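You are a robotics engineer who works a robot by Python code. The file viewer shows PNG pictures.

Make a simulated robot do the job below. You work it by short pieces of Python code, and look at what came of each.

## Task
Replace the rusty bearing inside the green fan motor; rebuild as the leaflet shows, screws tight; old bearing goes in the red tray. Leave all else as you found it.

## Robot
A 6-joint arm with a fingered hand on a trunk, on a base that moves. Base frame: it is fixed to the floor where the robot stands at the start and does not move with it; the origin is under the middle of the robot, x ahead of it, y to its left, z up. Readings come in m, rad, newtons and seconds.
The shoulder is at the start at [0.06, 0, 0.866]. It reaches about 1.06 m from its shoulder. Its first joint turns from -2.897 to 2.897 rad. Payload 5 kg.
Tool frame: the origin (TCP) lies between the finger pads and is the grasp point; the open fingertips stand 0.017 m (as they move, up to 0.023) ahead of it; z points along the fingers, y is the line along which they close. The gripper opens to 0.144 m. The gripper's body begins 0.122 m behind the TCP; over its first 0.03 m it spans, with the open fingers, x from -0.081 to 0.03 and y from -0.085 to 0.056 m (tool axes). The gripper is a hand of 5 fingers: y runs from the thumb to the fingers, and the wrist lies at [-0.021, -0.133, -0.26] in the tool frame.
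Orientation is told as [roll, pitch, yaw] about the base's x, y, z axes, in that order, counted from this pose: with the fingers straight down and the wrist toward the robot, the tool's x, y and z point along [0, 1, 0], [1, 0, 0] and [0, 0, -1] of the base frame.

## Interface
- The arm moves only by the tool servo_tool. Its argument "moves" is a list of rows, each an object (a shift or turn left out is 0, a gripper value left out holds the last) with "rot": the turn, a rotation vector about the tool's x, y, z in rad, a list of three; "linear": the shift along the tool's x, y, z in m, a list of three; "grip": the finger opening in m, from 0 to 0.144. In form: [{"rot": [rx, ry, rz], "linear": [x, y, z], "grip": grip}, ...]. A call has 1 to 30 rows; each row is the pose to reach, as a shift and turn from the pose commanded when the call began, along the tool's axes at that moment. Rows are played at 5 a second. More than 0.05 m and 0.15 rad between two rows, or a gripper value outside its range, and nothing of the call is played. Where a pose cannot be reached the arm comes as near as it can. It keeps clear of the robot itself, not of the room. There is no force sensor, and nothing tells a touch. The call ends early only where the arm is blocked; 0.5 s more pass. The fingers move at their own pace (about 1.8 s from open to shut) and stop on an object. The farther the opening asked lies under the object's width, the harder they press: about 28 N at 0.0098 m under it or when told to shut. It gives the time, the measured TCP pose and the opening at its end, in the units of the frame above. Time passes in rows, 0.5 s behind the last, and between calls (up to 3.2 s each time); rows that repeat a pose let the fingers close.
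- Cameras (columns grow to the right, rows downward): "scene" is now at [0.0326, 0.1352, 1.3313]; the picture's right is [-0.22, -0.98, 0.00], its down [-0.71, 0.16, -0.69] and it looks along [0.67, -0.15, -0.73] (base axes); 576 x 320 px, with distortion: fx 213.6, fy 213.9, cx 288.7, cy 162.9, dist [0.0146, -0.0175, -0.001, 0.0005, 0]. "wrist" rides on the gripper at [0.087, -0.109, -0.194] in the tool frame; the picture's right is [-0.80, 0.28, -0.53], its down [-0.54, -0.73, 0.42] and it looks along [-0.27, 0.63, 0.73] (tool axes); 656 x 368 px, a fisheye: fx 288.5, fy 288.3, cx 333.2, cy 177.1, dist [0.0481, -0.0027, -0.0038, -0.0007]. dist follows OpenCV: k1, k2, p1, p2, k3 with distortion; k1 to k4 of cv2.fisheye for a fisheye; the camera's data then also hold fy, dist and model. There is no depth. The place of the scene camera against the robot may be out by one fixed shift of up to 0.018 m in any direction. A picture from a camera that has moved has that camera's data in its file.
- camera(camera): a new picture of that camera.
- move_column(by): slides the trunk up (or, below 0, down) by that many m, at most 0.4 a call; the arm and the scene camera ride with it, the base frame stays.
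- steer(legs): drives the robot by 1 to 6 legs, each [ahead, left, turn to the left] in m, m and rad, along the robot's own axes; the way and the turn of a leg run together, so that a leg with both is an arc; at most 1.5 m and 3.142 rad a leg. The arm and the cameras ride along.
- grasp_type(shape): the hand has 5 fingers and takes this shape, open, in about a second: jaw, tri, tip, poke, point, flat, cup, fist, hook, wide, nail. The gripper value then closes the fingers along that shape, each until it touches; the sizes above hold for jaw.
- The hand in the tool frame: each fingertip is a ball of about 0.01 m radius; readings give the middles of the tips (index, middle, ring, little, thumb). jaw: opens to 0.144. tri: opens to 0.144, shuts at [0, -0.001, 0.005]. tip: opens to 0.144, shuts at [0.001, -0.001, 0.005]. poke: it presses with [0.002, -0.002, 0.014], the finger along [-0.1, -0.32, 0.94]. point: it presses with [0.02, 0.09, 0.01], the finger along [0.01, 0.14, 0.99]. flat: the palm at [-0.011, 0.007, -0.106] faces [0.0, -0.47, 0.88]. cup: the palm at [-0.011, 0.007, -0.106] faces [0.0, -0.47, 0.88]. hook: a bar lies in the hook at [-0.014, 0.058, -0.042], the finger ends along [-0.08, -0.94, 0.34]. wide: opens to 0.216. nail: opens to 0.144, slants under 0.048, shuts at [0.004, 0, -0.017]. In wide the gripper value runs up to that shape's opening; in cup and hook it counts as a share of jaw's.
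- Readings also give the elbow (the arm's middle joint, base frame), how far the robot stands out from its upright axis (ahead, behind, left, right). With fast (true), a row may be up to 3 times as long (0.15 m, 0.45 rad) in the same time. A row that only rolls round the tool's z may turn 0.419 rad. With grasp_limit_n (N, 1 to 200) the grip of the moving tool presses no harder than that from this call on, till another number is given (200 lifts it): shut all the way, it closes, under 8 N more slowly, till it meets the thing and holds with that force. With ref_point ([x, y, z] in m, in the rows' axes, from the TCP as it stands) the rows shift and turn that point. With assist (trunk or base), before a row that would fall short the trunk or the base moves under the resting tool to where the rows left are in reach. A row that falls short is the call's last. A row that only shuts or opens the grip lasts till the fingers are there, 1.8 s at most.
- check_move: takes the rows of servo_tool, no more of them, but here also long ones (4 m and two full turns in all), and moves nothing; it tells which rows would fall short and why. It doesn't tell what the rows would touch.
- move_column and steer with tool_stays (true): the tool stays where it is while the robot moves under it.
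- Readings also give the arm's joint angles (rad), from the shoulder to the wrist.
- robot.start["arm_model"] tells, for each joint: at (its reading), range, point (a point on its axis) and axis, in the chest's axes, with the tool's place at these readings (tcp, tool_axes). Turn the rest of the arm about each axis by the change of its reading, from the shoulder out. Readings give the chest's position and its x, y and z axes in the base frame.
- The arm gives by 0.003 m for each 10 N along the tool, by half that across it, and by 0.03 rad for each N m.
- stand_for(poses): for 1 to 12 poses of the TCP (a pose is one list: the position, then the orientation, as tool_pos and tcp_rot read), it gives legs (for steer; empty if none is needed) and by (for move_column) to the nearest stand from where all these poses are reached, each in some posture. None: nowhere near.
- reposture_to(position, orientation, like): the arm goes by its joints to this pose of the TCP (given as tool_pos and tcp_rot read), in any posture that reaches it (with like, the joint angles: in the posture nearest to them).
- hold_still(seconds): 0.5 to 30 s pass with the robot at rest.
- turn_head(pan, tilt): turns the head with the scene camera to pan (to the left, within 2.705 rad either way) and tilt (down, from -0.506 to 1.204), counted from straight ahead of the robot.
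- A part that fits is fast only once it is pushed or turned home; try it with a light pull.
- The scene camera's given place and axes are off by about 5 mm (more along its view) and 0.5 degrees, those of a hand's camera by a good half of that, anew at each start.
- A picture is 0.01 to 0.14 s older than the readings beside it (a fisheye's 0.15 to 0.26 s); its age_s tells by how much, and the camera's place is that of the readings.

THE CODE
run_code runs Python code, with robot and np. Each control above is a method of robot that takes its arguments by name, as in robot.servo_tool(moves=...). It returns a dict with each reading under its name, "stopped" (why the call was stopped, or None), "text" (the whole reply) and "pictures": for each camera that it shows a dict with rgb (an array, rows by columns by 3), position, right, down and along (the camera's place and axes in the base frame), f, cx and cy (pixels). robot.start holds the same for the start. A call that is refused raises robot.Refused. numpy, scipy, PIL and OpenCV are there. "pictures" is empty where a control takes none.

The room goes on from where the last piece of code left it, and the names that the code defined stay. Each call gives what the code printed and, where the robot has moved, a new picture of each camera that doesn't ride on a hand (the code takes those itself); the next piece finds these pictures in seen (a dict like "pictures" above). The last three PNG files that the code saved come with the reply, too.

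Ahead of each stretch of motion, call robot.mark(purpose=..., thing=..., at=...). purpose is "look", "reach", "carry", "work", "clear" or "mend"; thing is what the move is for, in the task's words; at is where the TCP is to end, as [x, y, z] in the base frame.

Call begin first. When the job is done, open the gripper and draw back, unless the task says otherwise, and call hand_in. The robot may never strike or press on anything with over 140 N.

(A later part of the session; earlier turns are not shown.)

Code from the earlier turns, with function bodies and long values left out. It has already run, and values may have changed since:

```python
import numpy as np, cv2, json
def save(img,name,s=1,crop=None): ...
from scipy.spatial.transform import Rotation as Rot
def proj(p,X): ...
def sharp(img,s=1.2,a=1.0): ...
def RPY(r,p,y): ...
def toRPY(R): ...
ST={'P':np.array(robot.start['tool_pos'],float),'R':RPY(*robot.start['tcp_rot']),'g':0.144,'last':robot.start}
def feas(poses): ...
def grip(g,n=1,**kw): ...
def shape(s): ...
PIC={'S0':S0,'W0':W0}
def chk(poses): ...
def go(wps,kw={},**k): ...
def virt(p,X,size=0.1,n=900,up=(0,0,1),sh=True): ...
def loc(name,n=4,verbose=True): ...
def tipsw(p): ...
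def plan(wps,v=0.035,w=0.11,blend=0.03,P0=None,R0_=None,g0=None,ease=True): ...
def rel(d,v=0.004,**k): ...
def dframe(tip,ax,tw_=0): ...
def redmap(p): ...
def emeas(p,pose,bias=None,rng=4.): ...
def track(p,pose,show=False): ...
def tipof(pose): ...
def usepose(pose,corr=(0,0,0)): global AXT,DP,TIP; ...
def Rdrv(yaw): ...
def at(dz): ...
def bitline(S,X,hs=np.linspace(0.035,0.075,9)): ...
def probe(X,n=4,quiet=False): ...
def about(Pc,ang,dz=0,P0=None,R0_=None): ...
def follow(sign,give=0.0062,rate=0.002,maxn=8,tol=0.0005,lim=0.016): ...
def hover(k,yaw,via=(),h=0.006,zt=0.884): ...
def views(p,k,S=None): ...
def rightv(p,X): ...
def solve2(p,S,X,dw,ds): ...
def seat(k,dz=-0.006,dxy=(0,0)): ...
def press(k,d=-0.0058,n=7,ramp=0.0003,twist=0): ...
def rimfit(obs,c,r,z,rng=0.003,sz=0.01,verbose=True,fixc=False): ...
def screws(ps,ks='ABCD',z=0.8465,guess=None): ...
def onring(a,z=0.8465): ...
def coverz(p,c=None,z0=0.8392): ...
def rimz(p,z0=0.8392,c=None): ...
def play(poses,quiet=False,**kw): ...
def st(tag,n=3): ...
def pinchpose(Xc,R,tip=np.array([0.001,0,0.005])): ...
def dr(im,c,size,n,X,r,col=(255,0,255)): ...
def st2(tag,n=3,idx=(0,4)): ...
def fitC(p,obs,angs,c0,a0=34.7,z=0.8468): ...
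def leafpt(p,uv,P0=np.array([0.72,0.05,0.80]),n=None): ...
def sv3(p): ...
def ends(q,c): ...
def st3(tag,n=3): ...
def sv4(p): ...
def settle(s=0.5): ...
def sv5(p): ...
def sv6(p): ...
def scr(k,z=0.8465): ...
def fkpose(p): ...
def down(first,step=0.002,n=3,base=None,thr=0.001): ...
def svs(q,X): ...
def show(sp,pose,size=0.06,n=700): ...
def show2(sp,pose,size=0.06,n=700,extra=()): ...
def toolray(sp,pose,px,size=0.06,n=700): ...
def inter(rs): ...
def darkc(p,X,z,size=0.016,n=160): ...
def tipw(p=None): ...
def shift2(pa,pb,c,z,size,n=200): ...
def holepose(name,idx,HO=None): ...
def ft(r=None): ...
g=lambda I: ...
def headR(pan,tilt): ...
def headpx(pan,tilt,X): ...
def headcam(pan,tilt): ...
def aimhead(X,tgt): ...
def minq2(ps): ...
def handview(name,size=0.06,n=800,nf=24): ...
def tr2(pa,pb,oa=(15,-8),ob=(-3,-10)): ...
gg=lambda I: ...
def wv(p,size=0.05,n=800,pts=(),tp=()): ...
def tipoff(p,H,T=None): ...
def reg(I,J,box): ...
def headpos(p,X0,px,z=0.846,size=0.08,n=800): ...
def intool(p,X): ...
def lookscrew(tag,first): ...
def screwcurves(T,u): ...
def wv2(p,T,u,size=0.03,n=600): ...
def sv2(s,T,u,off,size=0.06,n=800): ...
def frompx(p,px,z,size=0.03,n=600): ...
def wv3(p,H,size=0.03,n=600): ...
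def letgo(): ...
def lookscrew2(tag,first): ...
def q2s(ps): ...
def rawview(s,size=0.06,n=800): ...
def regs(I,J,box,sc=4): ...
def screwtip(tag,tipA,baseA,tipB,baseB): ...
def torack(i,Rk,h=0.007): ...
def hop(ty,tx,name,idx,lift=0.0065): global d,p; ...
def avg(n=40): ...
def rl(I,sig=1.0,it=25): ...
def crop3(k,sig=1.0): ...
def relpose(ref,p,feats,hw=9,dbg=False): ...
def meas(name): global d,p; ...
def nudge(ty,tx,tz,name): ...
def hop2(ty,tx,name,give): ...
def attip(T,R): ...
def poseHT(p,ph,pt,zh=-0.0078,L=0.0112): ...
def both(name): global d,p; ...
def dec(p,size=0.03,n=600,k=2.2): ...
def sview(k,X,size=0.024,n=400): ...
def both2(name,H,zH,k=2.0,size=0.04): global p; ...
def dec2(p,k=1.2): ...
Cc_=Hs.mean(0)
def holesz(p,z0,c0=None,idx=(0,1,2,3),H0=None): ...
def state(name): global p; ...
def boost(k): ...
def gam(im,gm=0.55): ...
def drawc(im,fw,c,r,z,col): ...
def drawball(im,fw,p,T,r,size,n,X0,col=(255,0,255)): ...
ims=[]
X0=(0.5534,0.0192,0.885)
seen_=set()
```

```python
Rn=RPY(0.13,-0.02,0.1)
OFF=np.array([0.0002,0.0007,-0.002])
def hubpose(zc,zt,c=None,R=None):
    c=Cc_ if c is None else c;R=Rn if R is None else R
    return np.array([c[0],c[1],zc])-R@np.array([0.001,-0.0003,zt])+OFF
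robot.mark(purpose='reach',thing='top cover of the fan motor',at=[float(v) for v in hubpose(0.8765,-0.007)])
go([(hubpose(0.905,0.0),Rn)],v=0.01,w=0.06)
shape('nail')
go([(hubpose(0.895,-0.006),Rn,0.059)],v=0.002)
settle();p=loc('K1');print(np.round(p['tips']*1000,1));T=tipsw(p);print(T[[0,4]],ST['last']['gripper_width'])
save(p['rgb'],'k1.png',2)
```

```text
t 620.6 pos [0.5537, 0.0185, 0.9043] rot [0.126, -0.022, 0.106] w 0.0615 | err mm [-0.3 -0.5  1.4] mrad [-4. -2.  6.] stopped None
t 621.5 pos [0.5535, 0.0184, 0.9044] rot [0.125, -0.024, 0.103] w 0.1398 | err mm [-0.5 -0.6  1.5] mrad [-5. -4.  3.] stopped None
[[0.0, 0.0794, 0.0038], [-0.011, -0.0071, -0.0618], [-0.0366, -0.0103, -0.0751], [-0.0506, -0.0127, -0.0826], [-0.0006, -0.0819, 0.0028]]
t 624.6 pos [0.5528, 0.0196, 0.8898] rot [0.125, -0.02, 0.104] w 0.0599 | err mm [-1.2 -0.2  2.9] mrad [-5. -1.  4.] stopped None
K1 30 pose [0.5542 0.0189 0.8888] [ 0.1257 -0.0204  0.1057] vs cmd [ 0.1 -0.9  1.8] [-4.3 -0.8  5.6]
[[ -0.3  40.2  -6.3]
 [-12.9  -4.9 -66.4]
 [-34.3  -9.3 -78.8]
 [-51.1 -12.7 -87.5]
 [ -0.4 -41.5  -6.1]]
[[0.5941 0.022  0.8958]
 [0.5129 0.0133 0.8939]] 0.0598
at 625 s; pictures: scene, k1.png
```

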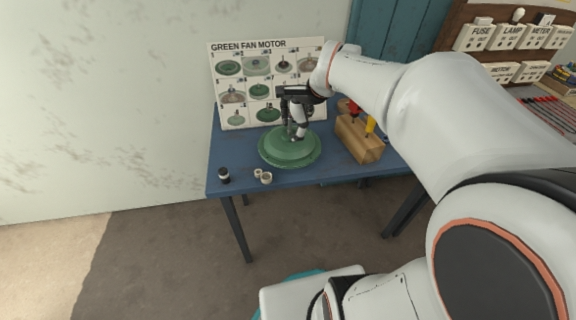

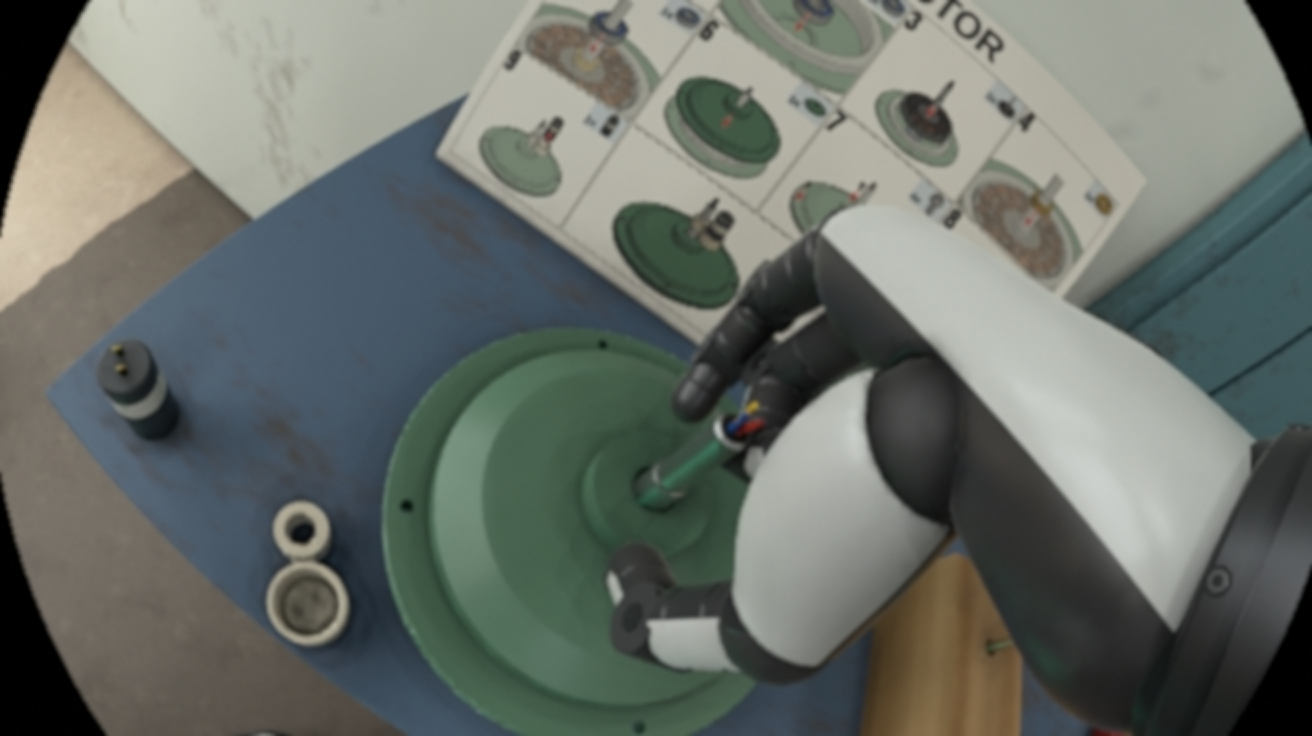

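```python
Rn=RPY(0.135,0.0,0.095)
OFF=np.array([0.0,0.0019,-0.002])
def st2(name,z0=0.841):
    global p
    settle();p=loc(name,verbose=False);T=tipsw(p)[[0,4]];h=holesz(p,z0,idx=(0,1,2))[0]
    print(name,'give %.1f'%((p['pose'][0][2]-ST['P'][2])*1000),'tips z',np.round(T[:,2]*1000,1),'r',np.round(np.linalg.norm(T[:,:2]-Cc_[:2]-h[:2]/1000,axis=1)*1000,1),'mid',np.round((T[:,:2].mean(0)-Cc_[:2])*1000,1),'cover',np.round(h,1),'w',ST['last']['gripper_width'],'tool',np.round(p['tips'][[0,4]]*1000,1).tolist())
go([(hubpose(0.8762,-0.0062),Rn)],v=0.005)
st2('K2')
im,_,fw=virt(p,X0,0.16,800);save(gam(im,0.7),'k1.png')
```

```text
t 626.4 pos [0.5515, 0.0191, 0.8734] rot [0.132, -0.001, 0.095] w 0.0597 | err mm [-2.2 -1.9  5.5] mrad [-3. -1. -0.] stopped None
K2 give 4.7 tips z [878.6 878.8] r [38.6 43.1] mid [-1.2 -0.9] cover [ 1.  -0.7  1.6] w 0.0593 tool [[-0.3, 40.2, -6.3], [-0.4, -41.5, -6.1]]
at 627 s; pictures: scene, k1.png
```

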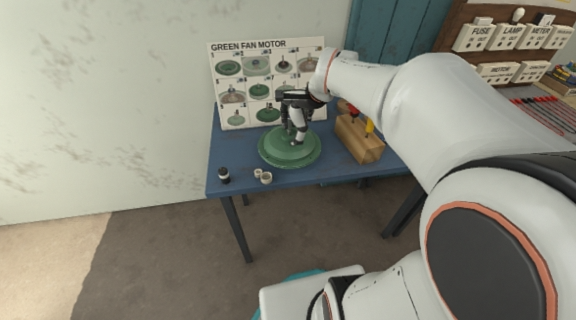

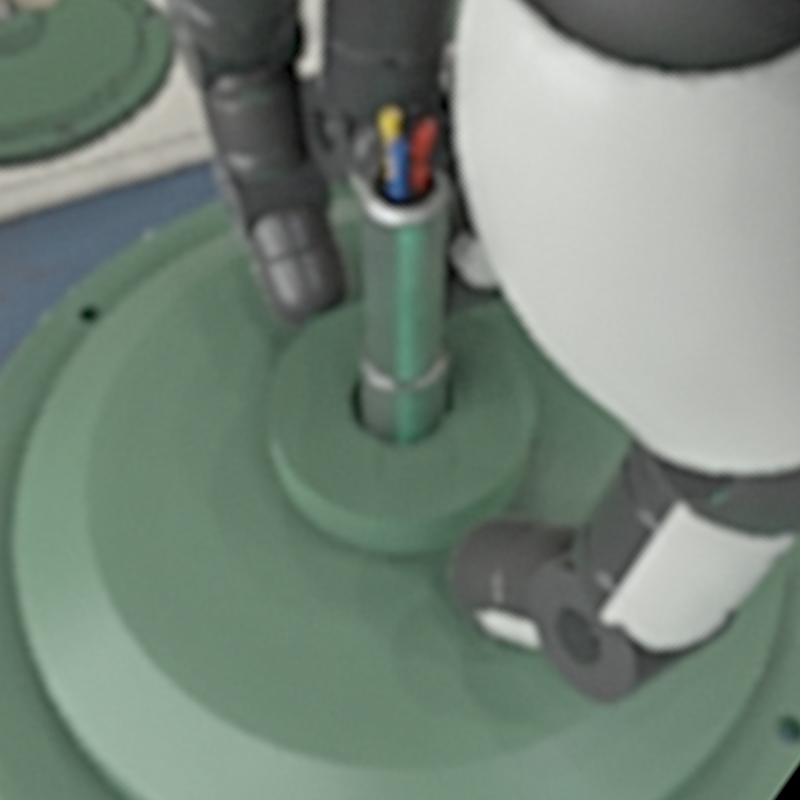

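```python
P0=ST['P'].copy()
robot.mark(purpose='reach',thing='top cover of the fan motor',at=[float(v) for v in P0+[0.0015,0,-0.002]])
play([(P0+[0.001,0,-0.001],Rn,0.053),(P0+[0.0015,0,-0.002],Rn,0.047),(P0+[0.0015,0,-0.002],Rn,0.03),(P0+[0.0015,0,-0.002],Rn,0.03)],grasp_limit_n=14)
st2('K3')
im,_,fw=virt(p,X0,0.16,800);save(gam(im,0.7),'k1.png')
```

```text
t 628.2 pos [0.554, 0.0203, 0.87] rot [0.138, 0.003, 0.092] w 0.0544 | err mm [-1.2 -0.7  4.1] mrad [ 3.  3. -3.] stopped None
K3 give 1.4 tips z [880.3 880.5] r [34.3 30.7] mid [-0.7  0.2] cover [-2.4 -0.8  5.7] w 0.0523 tool [[1.8, 30.7, -12.9], [0.7, -34.3, -13.2]]
at 629 s; pictures: scene, k1.png
```

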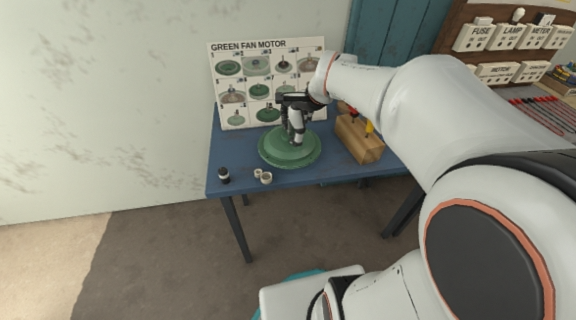

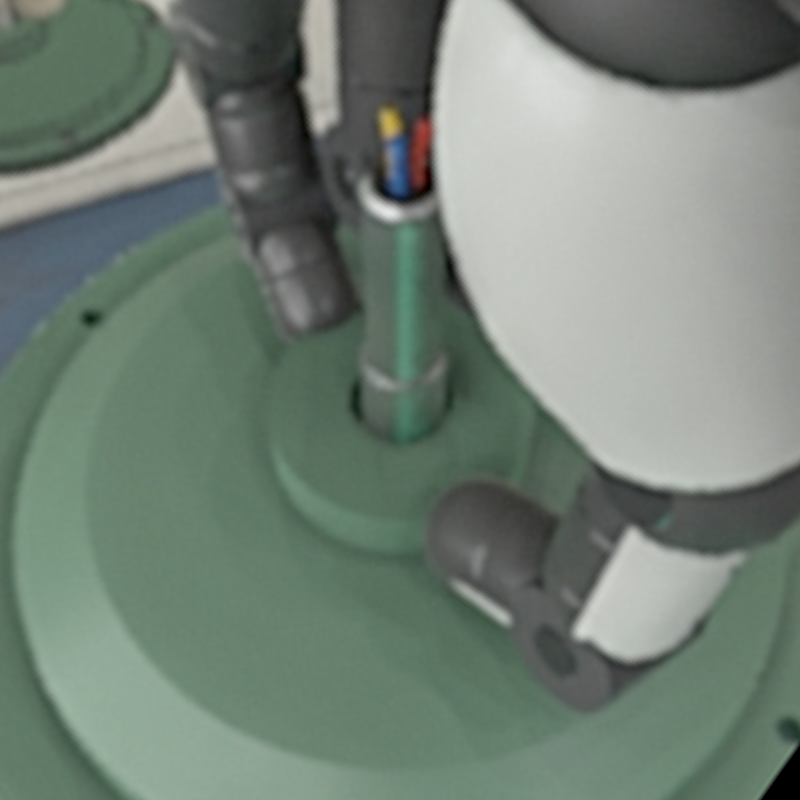

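```python
robot.mark(purpose='carry',thing='top cover of the fan motor',at=[float(v) for v in ST['P']+[0,0,0.007]])
rel([0,0,0.007],v=0.002)
st2('K4')
ims=[gam(virt(PIC[k],X0,0.26,800)[0],0.7) for k in ('K3','K4')];save(np.hstack(ims),'k1.png')
```

```text
t 630.4 pos [0.5541, 0.02, 0.876] rot [0.138, -0.003, 0.094] w 0.0272 | err mm [-1.1 -1.   3.1] mrad [ 3. -3. -1.] stopped None
K4 give 3.0 tips z [892.5 893.8] r [30.4 23.9] mid [0.3 1.3] cover [-2.8 -0.6  6.5] w 0.0317 tool [[3.0, 25.7, -16.3], [3.2, -28.5, -17.6]]
at 631 s; pictures: scene, k1.png
```

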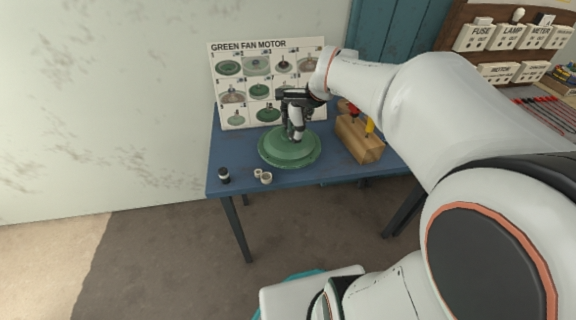

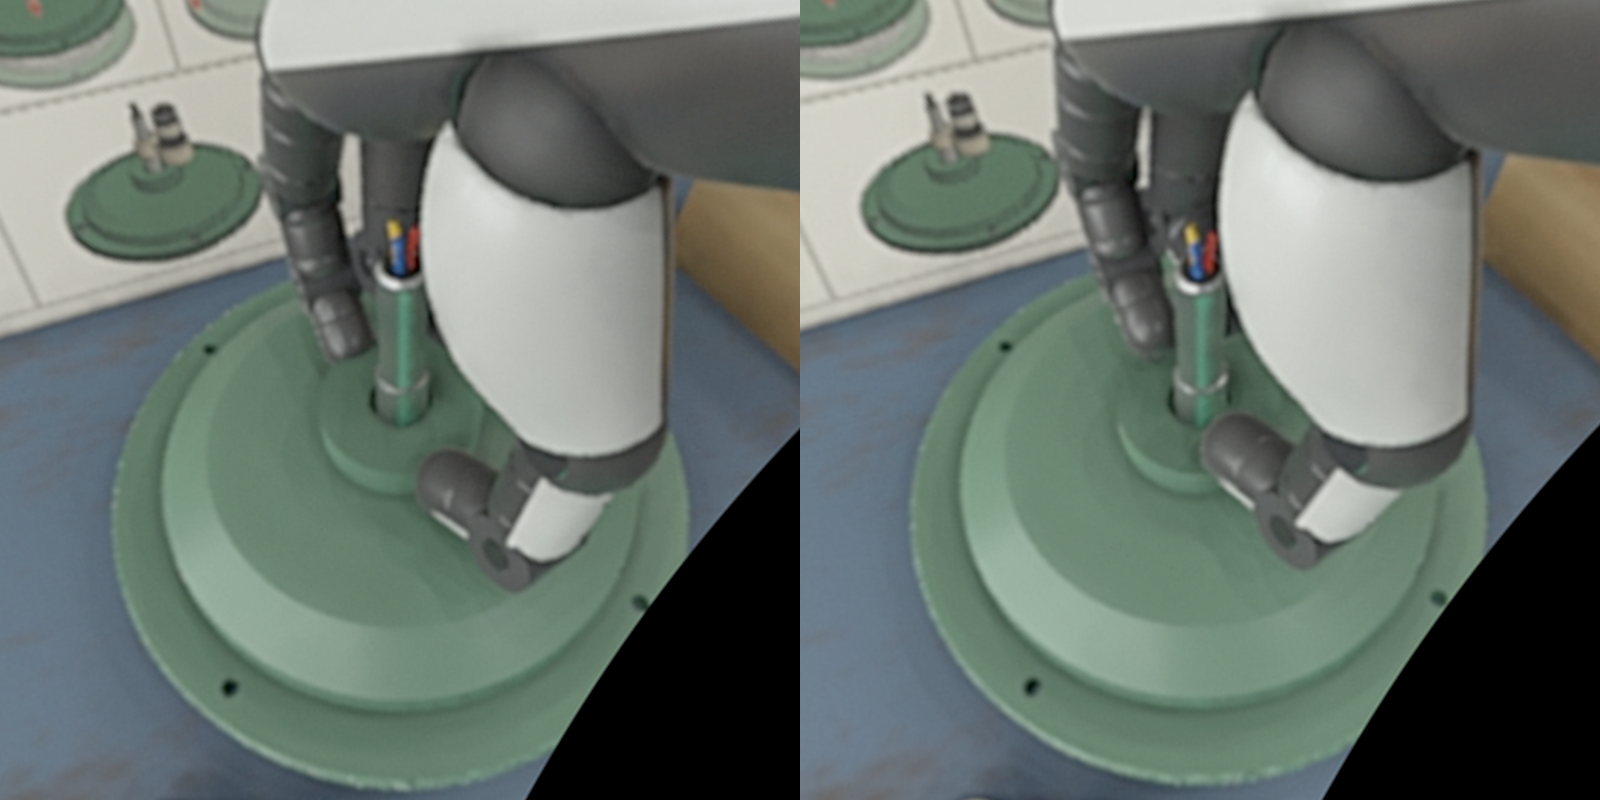

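```python
def planeview(p,x0,yc=0.0,zc=-0.04,size=0.26,n=1000):
    """picture warped onto the tool plane x=x0; right=+y, down=+z"""
    u=(np.arange(n)-(n-1)/2)/n*size;U,V=np.meshgrid(u,u)
    Xt=np.stack([np.full_like(U,x0),yc+U,zc+V],-1).reshape(-1,3)
    P,Rt=p['pose'] if 'pose' in p else p['raw']
    uv=proj(p,P+Xt@Rt.T).reshape(n,n,2).astype(np.float32)
    im=np.ascontiguousarray(gam(cv2.remap(sharp(p['rgb']),uv[...,0],uv[...,1],cv2.INTER_CUBIC),0.55))
    f=lambda y,z:(int((y-yc)/size*n+(n-1)/2),int((z-zc)/size*n+(n-1)/2))
    return im,f
def tview(p,Xt,size,n=700):
    P,Rt=p['pose'] if 'pose' in p else p['raw']
    im,b,fw=virt(p,P+Rt@np.array(Xt),size,n,up=-Rt[:,2])
    return np.ascontiguousarray(gam(im,0.55)),(lambda X: fw(P+np.atleast_2d(X)@Rt.T)),b
ims=[]
for k in ['H1','W87']:
    p_=PIC[k];row=[]
    for i in (0,4):
        t=p_['tips'][i];im,fw,b=tview(p_,t+[0,0,-0.025],0.11,600)
        for a in np.radians([-40,-20,0,20,40]):
            q=fw([t,t+0.04*np.array([0,np.sin(a)*(1 if i==0 else -1),-np.cos(a)])]).astype(int)
            cv2.line(im,tuple(q[0]),tuple(q[1]),(255,0,255) if a else (0,255,255),1);cv2.putText(im,'%d'%round(np.degrees(a)),tuple(q[1]),0,0.5,(255,255,0),1)
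        row.append(im)
    ims.append(np.hstack(row))
save(np.vstack(ims),'k1.png');save(gam(PIC['H1']['rgb'],0.7),'k2.png',2)
```

```text
at 631 s; pictures: k1.png, k2.png
```

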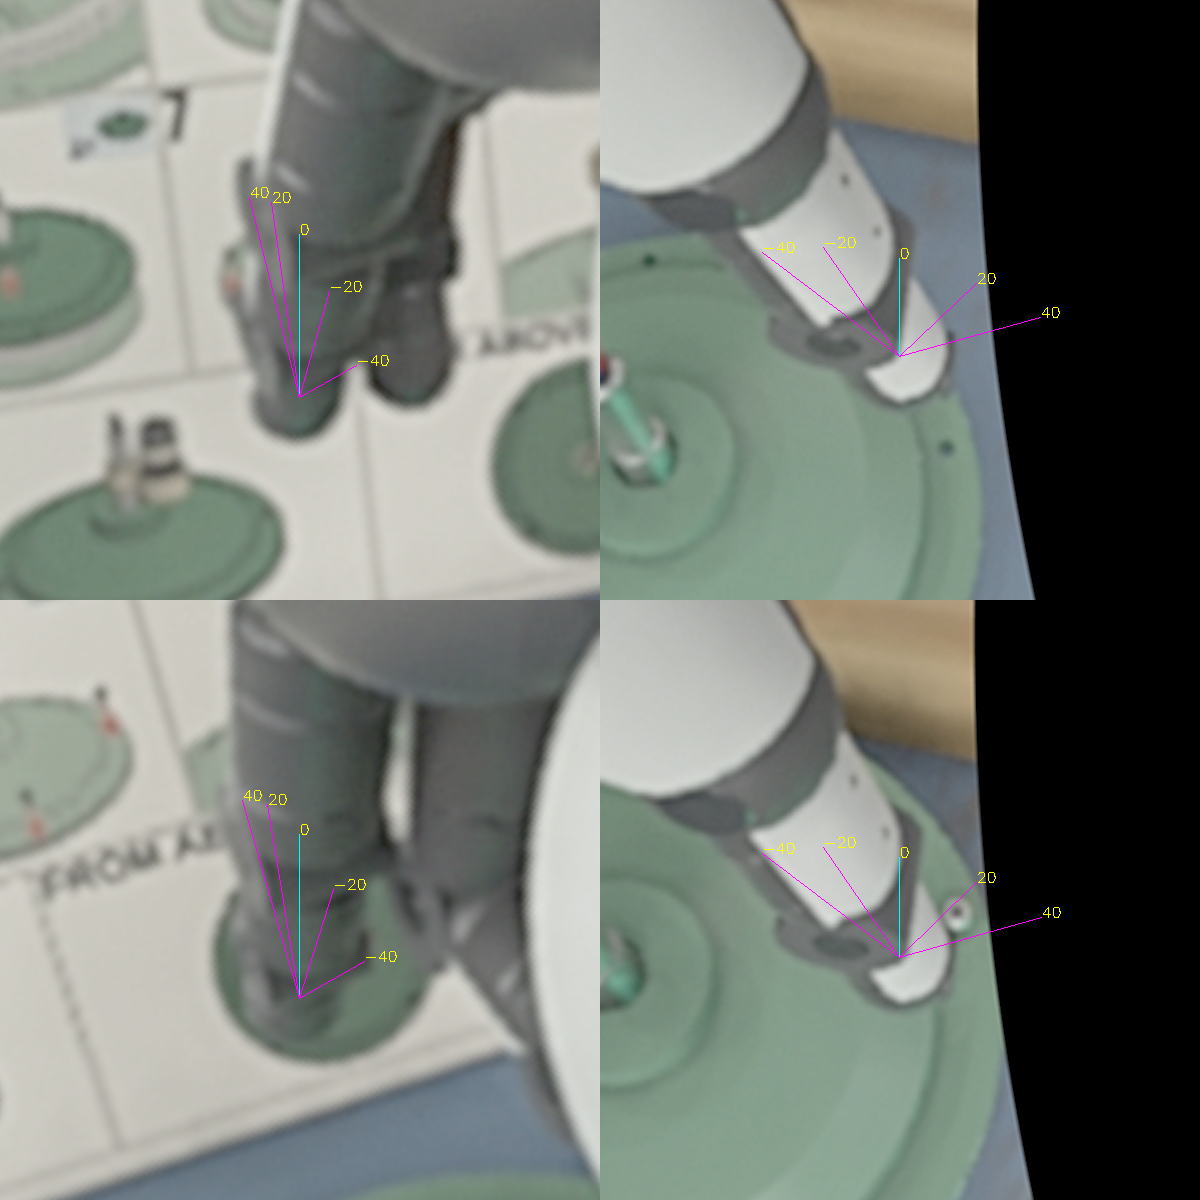

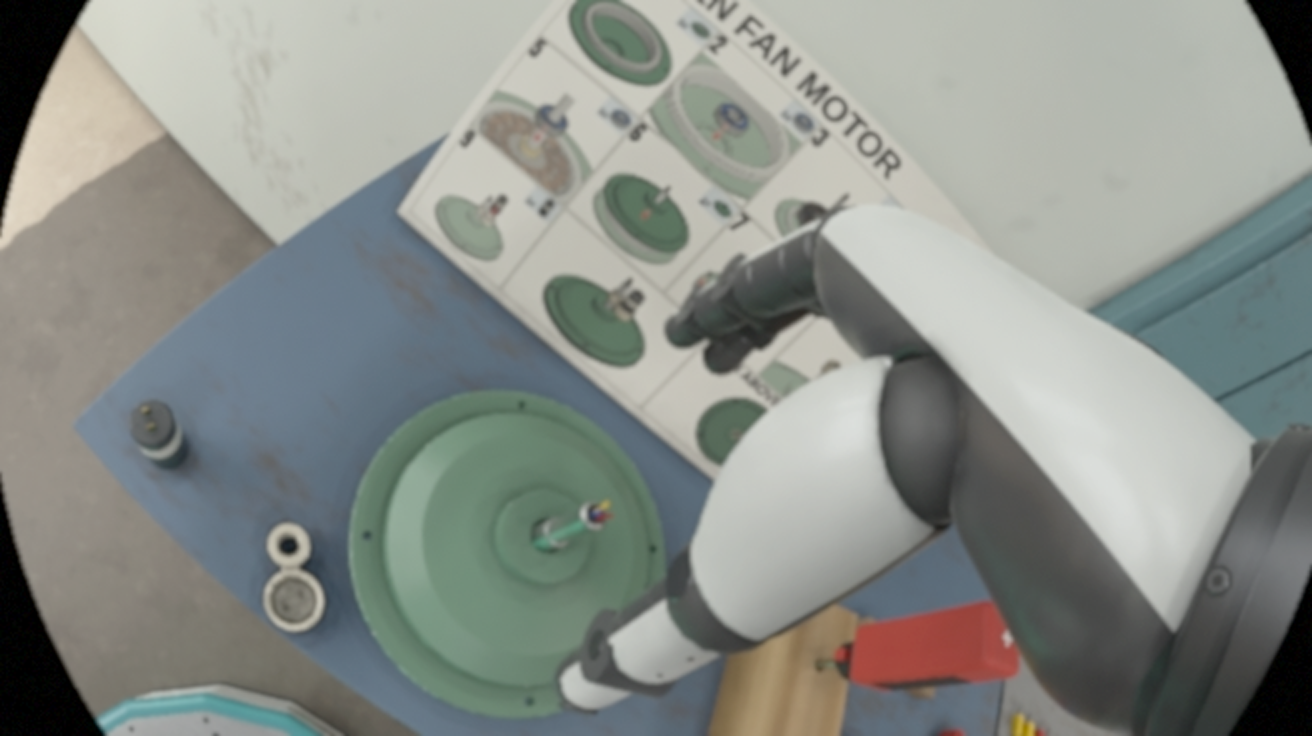

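```python
for k in ['Sx','W76','W77','Wt','W81','W82','W83','W84','W85','W86','W88','W89']:
    p_=PIC[k]
    if 'tips' not in p_: continue
    pose=p_.get('pose',p_.get('raw'))
    if pose is None: pose=(p_['tcp'],p_['Rt'])
    T=pose[0]+np.array(p_['tips'])@pose[1].T
    print(k,'pose' in p_,np.round(toRPY(pose[1]),2),'cmd',np.round(p_['cmd'][0],4) if 'cmd' in p_ else None,np.round(pose[0],4),'idx',np.round(T[0],4),'th',np.round(T[4],4),'d %.1f'%(1e3*np.linalg.norm(T[0]-T[4])))
ims=[]
for k in ['W81','W82','W84','W85']:
    p_=PIC[k];pose=p_.get('pose',p_.get('raw'));c=pose[0]+pose[1]@np.array([0,0,0.004])
    im,b,fw=virt(p_,c,0.13,650);im=np.ascontiguousarray(gam(im,0.6))
    T=pose[0]+np.array(p_['tips'])@pose[1].T
    for i,r in((0,.009),(4,.0105)): drawball(im,fw,p_,T[i],r,0.13,650,c)
    ims.append(im)
save(np.vstack([np.hstack(ims[:2]),np.hstack(ims[2:])]),'k1.png')
```

```text
Sx False [ 0.2  -0.05 -0.  ] cmd None [ 0.54   -0.0354  0.8701] idx [ 0.5744 -0.0365  0.8806] th [ 0.5054 -0.0372  0.8798] d 69.0
W76 True [ 0. -0.  0.] cmd [ 0.5405 -0.036   0.985 ] [ 0.5394 -0.0369  0.9802] idx [ 0.5794 -0.037   0.9857] th [ 0.4983 -0.0359  0.986 ] d 81.1
W77 True [0.2  0.   0.01] cmd [ 0.5407 -0.0342  0.8725] [ 0.5411 -0.0354  0.8756] idx [ 0.5833 -0.0358  0.877 ] th [ 0.4975 -0.0357  0.8802] d 85.8
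Wt True [-1.29 -0.01  0.25] cmd [ 0.5517 -0.0307  0.9038] [ 0.5517 -0.0374  0.9065] idx [ 0.56   -0.0373  0.8949] th [ 0.5553 -0.0354  0.9049] d 11.2
W81 True [-1.1  -0.01  0.1 ] cmd [ 0.54   -0.0297  0.877 ] [ 0.5413 -0.0257  0.881 ] idx [ 0.5705 -0.0271  0.8789] th [ 0.511  -0.032   0.8798] d 59.7
W82 True [-1.1 -0.   0.1] cmd [ 0.5413 -0.0461  0.875 ] [ 0.5421 -0.0463  0.8775] idx [ 0.5821 -0.0466  0.8753] th [ 0.5004 -0.0545  0.8753] d 82.1
W83 True [-1.1 -0.   0.1] cmd [ 0.5413 -0.0461  0.875 ] [ 0.5421 -0.0469  0.8775] idx [ 0.5821 -0.0472  0.8753] th [ 0.5004 -0.0541  0.8759] d 82.0
W84 True [-1.42 -0.    0.3 ] cmd [ 0.5459 -0.0621  0.8818] [ 0.5471 -0.0636  0.8861] idx [ 0.5882 -0.0571  0.8851] th [ 0.5074 -0.0803  0.8851] d 84.0
W85 True [-1.42 -0.    0.31] cmd [ 0.5456 -0.0612  0.8773] [ 0.5465 -0.063   0.881 ] idx [ 0.5741 -0.0607  0.8807] th [ 0.5179 -0.0771  0.8821] d 58.5
W86 True [-1.42 -0.    0.3 ] cmd [ 0.5456 -0.0612  0.8773] [ 0.5465 -0.0616  0.88  ] idx [ 0.5884 -0.0546  0.8786] th [ 0.5049 -0.0799  0.8791] d 87.3
W88 True [0.15 0.   0.1 ] cmd [ 0.544  -0.0584  0.9179] [ 0.5441 -0.0598  0.9192] idx [ 0.6228 -0.0381  0.9161] th [ 0.4608 -0.0682  0.9162] d 164.8
W89 True [-1.3   0.    0.25] cmd [ 0.5488 -0.0644  0.914 ] [ 0.5497 -0.0648  0.9159] idx [ 0.5848 -0.0589  0.9028] th [ 0.5144 -0.0777  0.9143] d 73.8
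at 631 s; pictures: k1.png
```

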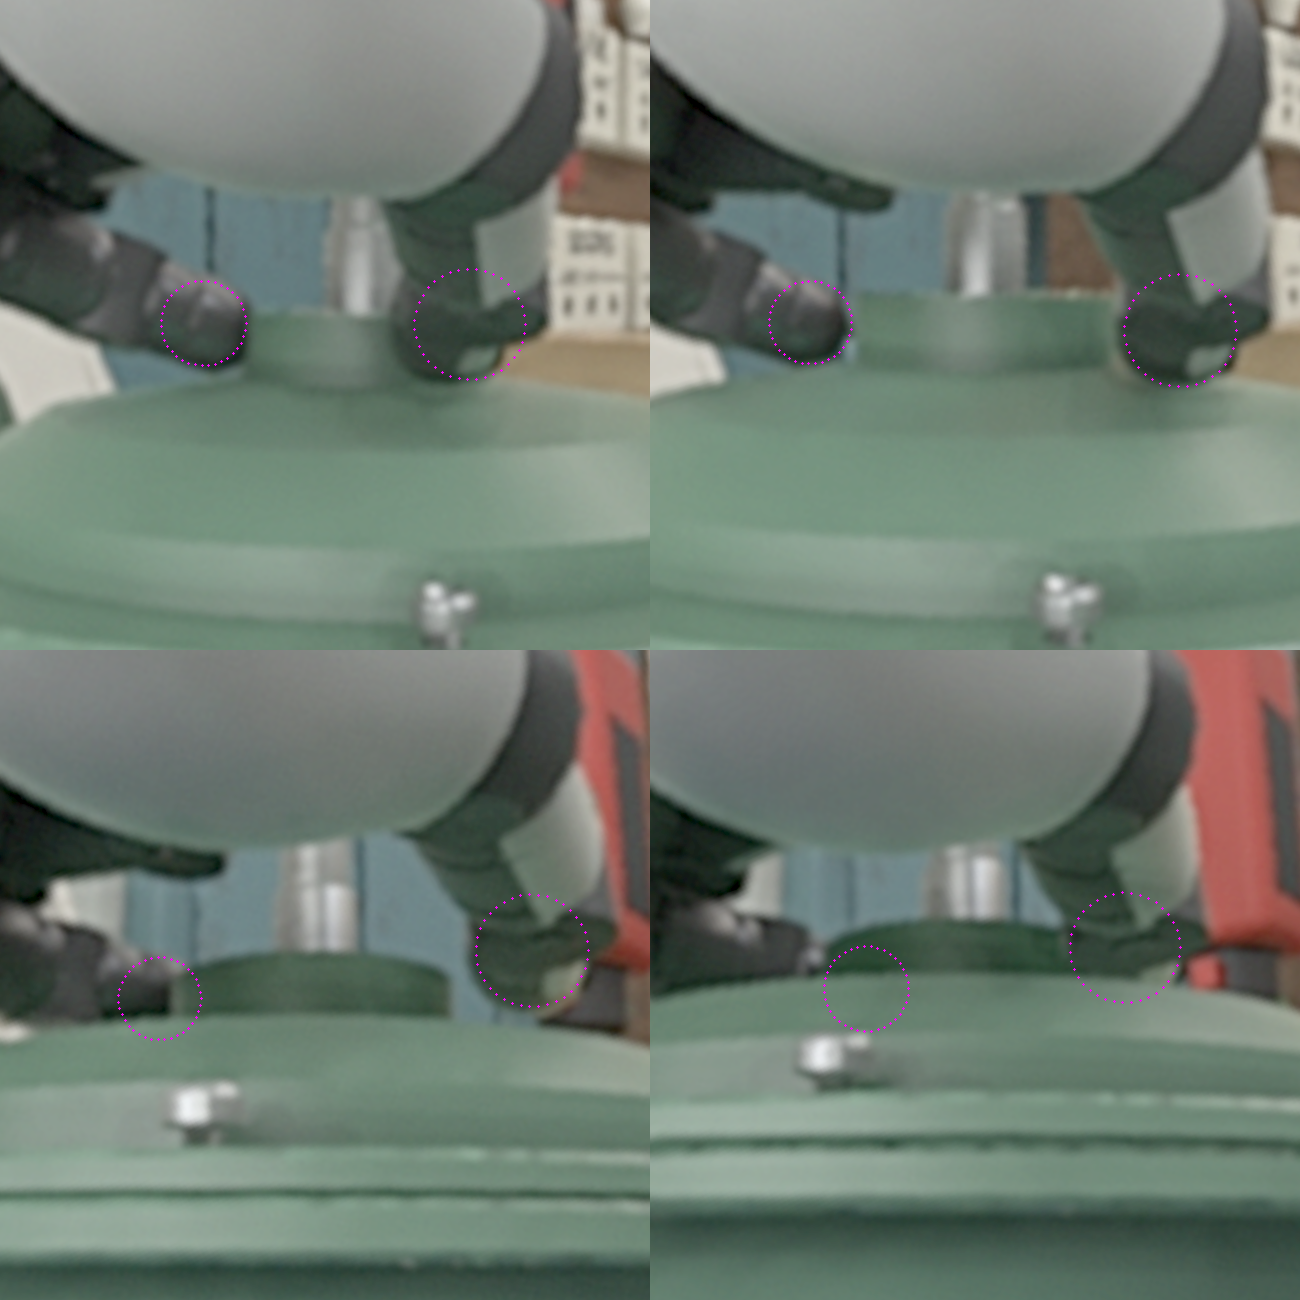

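```python
def sidepose(c,zc,R,dz=0.0): return np.array([c[0],c[1],zc])-R@np.array([0.0,0,0.005])
for yaw in (0.2,0.3,0.45):
  for roll in (-1.3,):
    Rs=RPY(roll,0,yaw)
    wps=[(ST['P']+[0,0,0.055],Rn,0.066),(sidepose(Cc_,0.925,Rs),Rs),(sidepose(Cc_,0.875,Rs),Rs),(sidepose(Cc_,1.01,Rs),Rs),(sidepose((0.6,0.245),1.01,Rs),Rs),(sidepose((0.6,0.245),0.84,Rs),Rs)]
    ps=plan(wps);f=feas(ps);print(yaw,roll,len(ps),np.round(f[0],5),np.round(f[1],3),np.round(f[3],2),minq2(ps))
    sub=[ps[int(round(i))] for i in np.linspace(0,len(ps)-1,30)];print(chk(sub)['text'][:200])
    print('cam',sidepose(Cc_,0.875,Rs)+Rs@np.array([0.087,-0.109,-0.194]))
```

```text
0.2 -1.3 34 1e-05 0.081 [-0.91  0.59  0.    1.6  -1.93  1.79  0.22] -0.26282807893226606
every row is in reach
fingertips at the last pose, as now bent (base frame): [[0.62, 0.27, 0.844], [0.581, 0.308, 0.872], [0.575, 0.311, 0.899], [0.572, 0.315, 0.915], [0.567, 0.26, 0.845]]
cam [0.4039 0.2083 0.8444]
0.3 -1.3 34 1e-05 0.079 [-0.92  0.52  0.    1.71 -1.94  1.69  0.3 ] -0.28016757485801064
every row is in reach
fingertips at the last pose, as now bent (base frame): [[0.618, 0.272, 0.844], [0.575, 0.306, 0.872], [0.569, 0.309, 0.899], [0.565, 0.313, 0.915], [0.566, 0.257, 0.845]]
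cam [0.3857 0.1924 0.8444]
0.45 -1.3 34 1e-05 0.073 [-0.93  0.42  0.    1.87 -1.98  1.53  0.41] -0.3181648936183975
every row is in reach
fingertips at the last pose, as now bent (base frame): [[0.613, 0.275, 0.844], [0.566, 0.302, 0.873], [0.559, 0.303, 0.899], [0.556, 0.307, 0.915], [0.564, 0.252, 0.845]]
cam [0.3617 0.1654 0.8444]
at 631 s; pictures: scene
```

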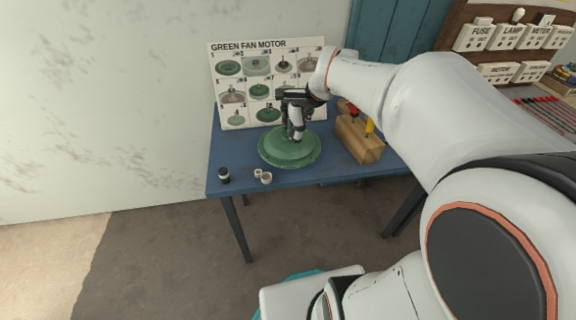

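```python
Rs=RPY(-1.3,0,0.32)
robot.mark(purpose='mend',thing='top cover of the fan motor',at=[float(v) for v in sidepose(Cc_,0.88,Rs)])
go([(np.array([0.5537,0.0205,0.93]),Rn,0.06)],v=0.018,kw=dict(grasp_limit_n=200))
shape('tip')
go([(sidepose(Cc_,0.93,RPY(-0.95,0,0.28)),RPY(-0.95,0,0.28),0.08),(sidepose(Cc_,0.905,Rs),Rs,0.07),(sidepose(Cc_,0.882,Rs),Rs,0.066,0.008)],v=0.012,w=0.12,blend=0.01)
settle();p=loc('K5');T=tipsw(p);print(T[[0,4]],np.round(p['tips'][[0,4]]*1000,1),ST['last']['gripper_width'])
save(p['rgb'],'k1.png',2)
```

```text
t 632.4 pos [0.5527, 0.0187, 0.9321] rot [0.138, -0.002, 0.094] w 0.0583 | err mm [-1.  -1.8  2.1] mrad [ 3. -2. -1.] stopped None
t 633.3 pos [0.5527, 0.0187, 0.9319] rot [0.138, -0.002, 0.094] w 0.1373 | err mm [-1.  -1.8  1.9] mrad [ 3. -2. -1.] stopped None
[[0.0003, 0.0777, 0.0051], [-0.0119, -0.0053, -0.0675], [-0.0361, -0.0106, -0.078], [-0.0506, -0.0118, -0.0875], [0.0004, -0.0805, 0.0027]]
t 637.4 pos [0.5503, 0.0232, 0.8858] rot [-1.297, -0.002, 0.323] w 0.0662 | err mm [-1.6 -0.6  2.5] mrad [ 3. -1.  3.] stopped None
K5 11 pose [0.5517 0.0233 0.887 ] [-1.2967  0.0039  0.3221] vs cmd [-0.2 -0.5  3.6] [1.9 4.8 2.1]
[[0.5948 0.0308 0.8856]
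 [0.5099 0.0045 0.8859]] [[ -0.6  43.3   6.6]
 [  0.  -45.6   4.7]] 0.0662
at 638 s; pictures: scene, k1.png
```

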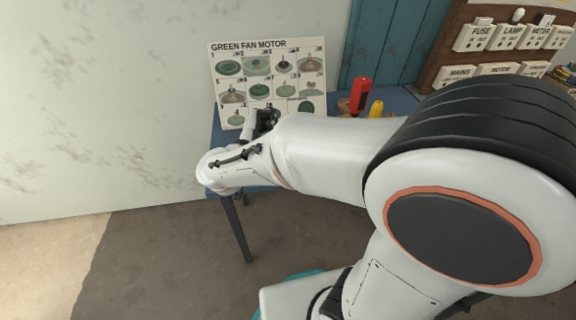

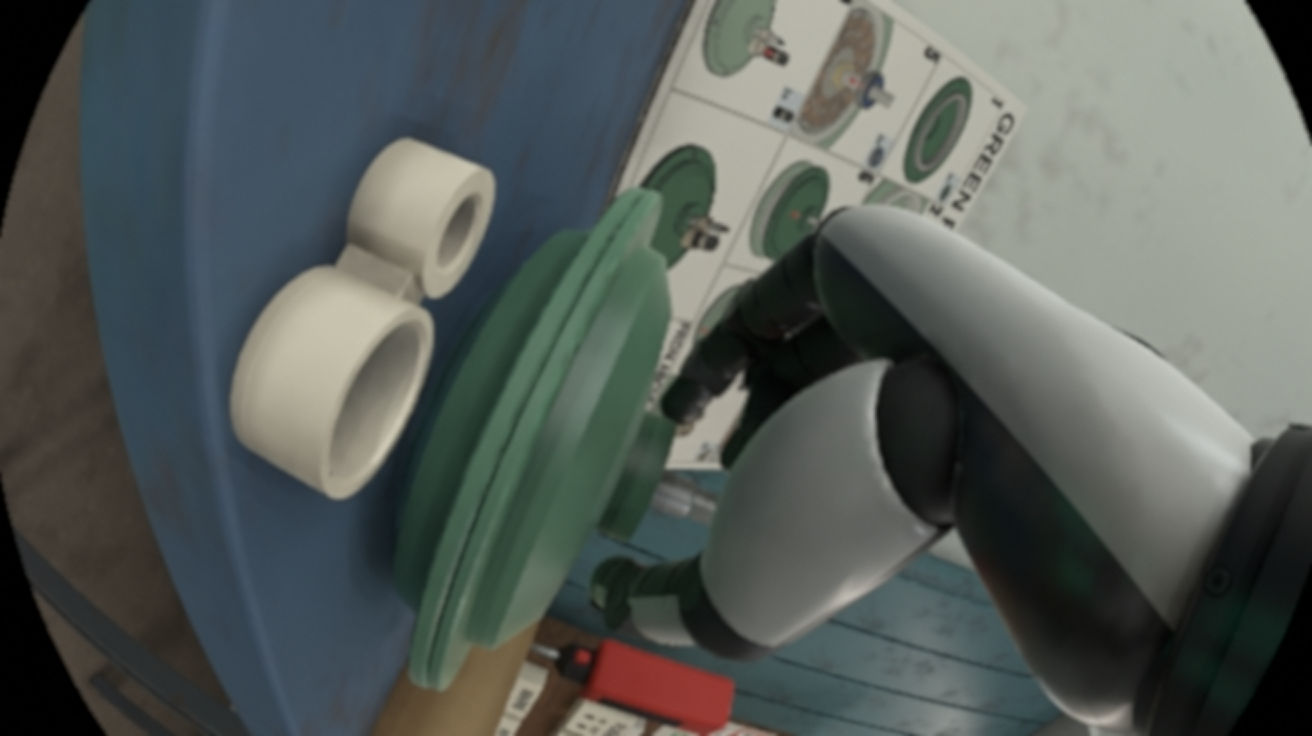

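```python
robot.mark(purpose='reach',thing='top cover of the fan motor',at=[float(v) for v in ST['P']+[0.0012,0.0004,-0.012]])
rel([0.0012,0.0004,-0.012],v=0.004)
def side(name,size=0.26,c=None,show=True):
    global p
    settle();p=loc(name,verbose=False);T=tipsw(p)[[0,4]];c=Cc_ if c is None else c
    print(name,'give',np.round((p['pose'][0]-ST['P'])*1000,1),'rot',np.round(Rot.from_matrix(p['pose'][1]@ST['R'].T).as_rotvec()*1000,1),'tips z',np.round(T[:,2]*1000,1),'r',np.round(np.linalg.norm(T[:,:2]-c[:2],axis=1)*1000,1),'mid',np.round((T[:,:2].mean(0)-c[:2])*1000,1),'w',ST['last']['gripper_width'],'tool',np.round(p['tips'][[0,4]]*1000,1).tolist())
    im,b,fw=virt(p,(c[0],c[1],0.86),size,1400);im=np.ascontiguousarray(gam(im,0.65))
    if show:
        drawc(im,fw,c,0.0265,0.8817,(255,255,0));drawc(im,fw,c,0.1074,0.8392,(0,255,255))
        for t,r in zip(T,(.009,.0105)): drawball(im,fw,p,t,r,size,1400,(c[0],c[1],0.86))
    return im[400:1100]
save(side('K6'),'k1.png')
```

```text
t 639.4 pos [0.5525, 0.0254, 0.8746] rot [-1.299, -0.002, 0.322] w 0.0658 | err mm [-0.6  1.2  3.3] mrad [ 2. -2.  2.] stopped None
K6 give [-0.   0.1  4.6] rot [-2.4 -2.8  2.7] tips z [874.8 875. ] r [44.6 43.5] mid [ 0.7 -0.3] w 0.0659 tool [[-0.6, 43.3, 6.6], [-0.4, -44.8, 4.4]]
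at 640 s; pictures: scene, k1.png
```

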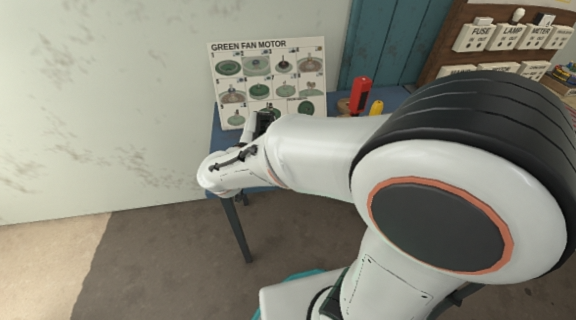

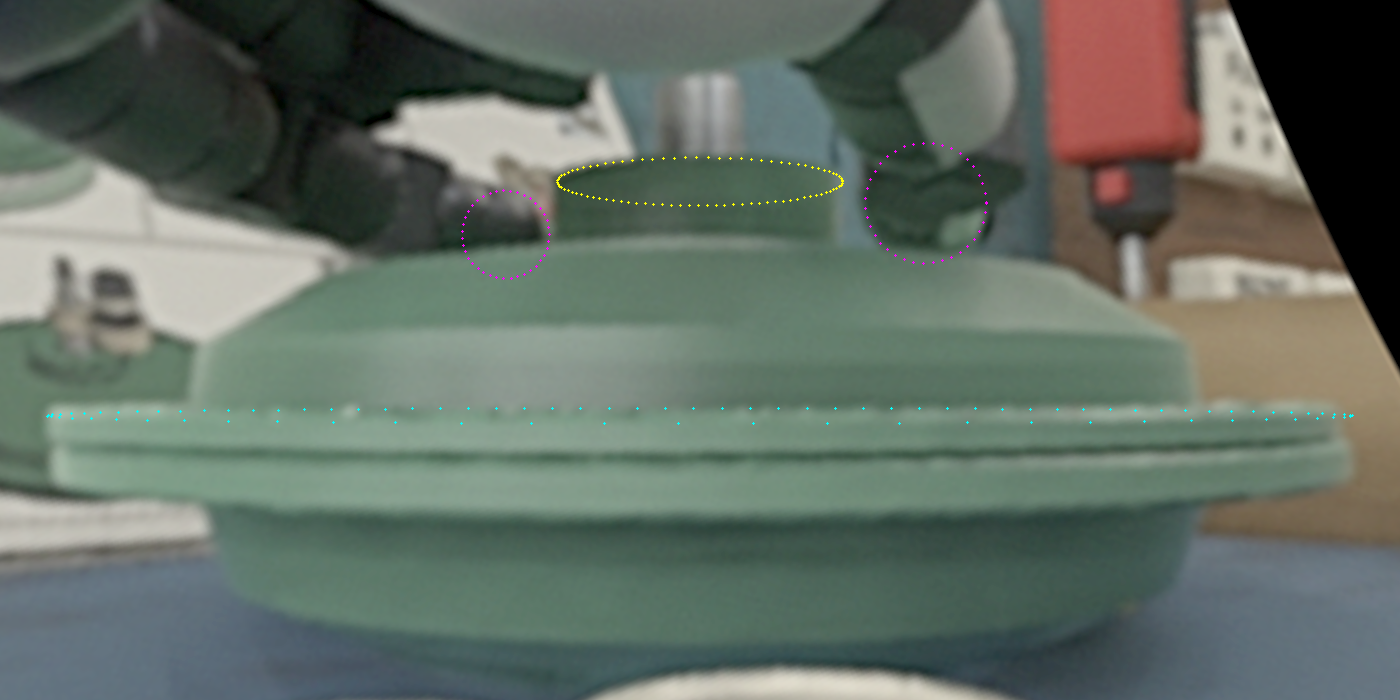

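```python
grip(0.03,n=2,grasp_limit_n=200)
save(side('K7'),'k1.png')
```

```text
t 640.8 pos [0.5526, 0.0254, 0.8746] rot [-1.299, -0.004, 0.322] w 0.0487 | err mm [-0.5  1.2  3.3] mrad [ 2. -3.  2.] stopped None
K7 give [-0.5  0.1  5.1] rot [-1.1 -5.5  2.7] tips z [876.1 877.2] r [33.3 34.4] mid [-0.6  0.1] w 0.0463 tool [[-0.8, 32.4, 4.9], [-2.1, -35.2, 4.1]]
at 641 s; pictures: scene, k1.png
```

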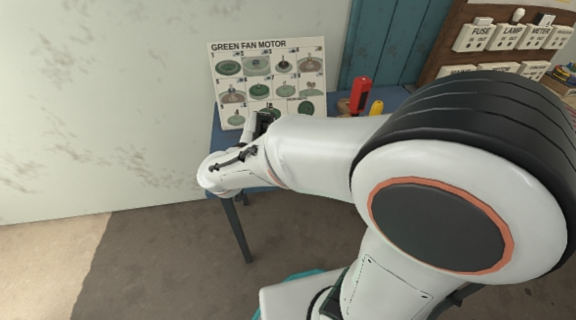

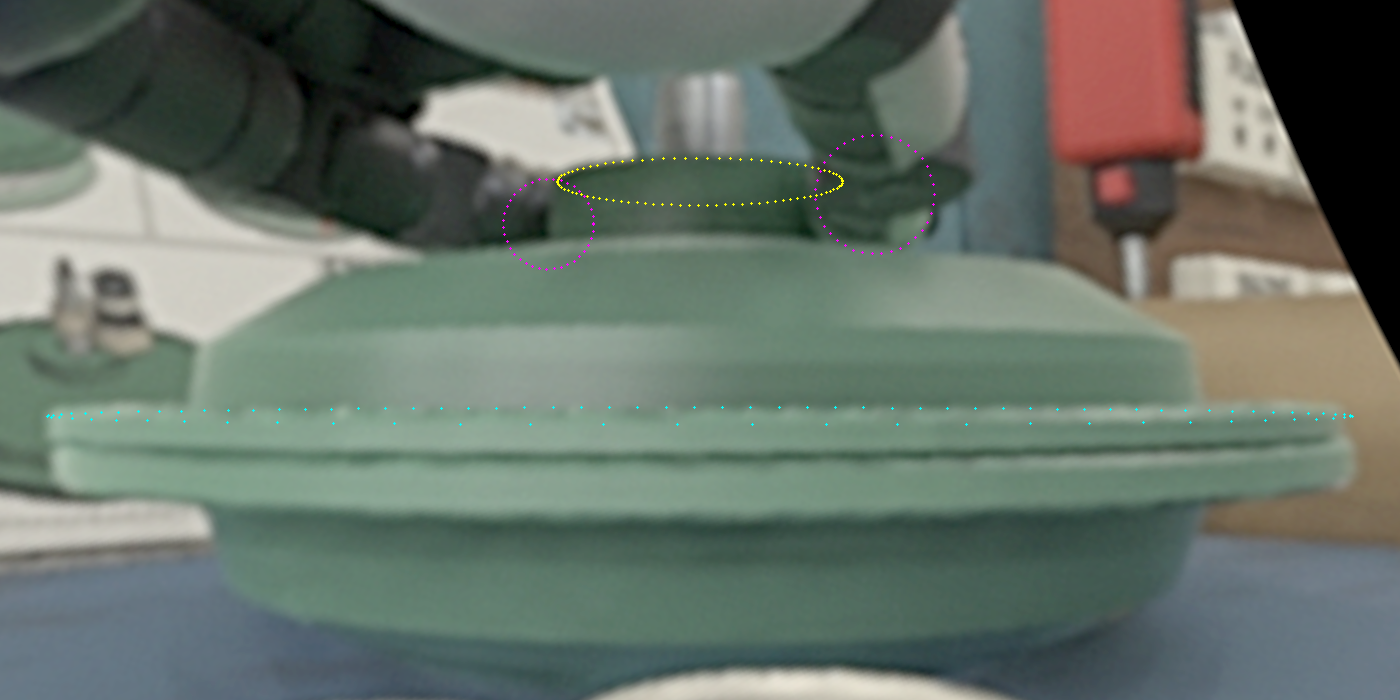

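```python
robot.mark(purpose='carry',thing='top cover of the fan motor',at=[float(v) for v in ST['P']+[0,0,0.005]])
rel([0,0,0.005],v=0.0015)
save(side('K8'),'k1.png')
```

```text
t 643.0 pos [0.5518, 0.0236, 0.8801] rot [-1.317, -0.005, 0.327] w 0.0359 | err mm [-1.3 -0.6  3.8] mrad [-15. -10.   7.] stopped None
K8 give [0.  2.2 5.1] rot [-0.6  1.6  4. ] tips z [878.4 879.5] r [16.  14.7] mid [-0.5  4.1] w 0.0207 tool [[1.9, 13.6, 4.2], [1.3, -15.9, 2.6]]
at 644 s; pictures: scene, k1.png
```

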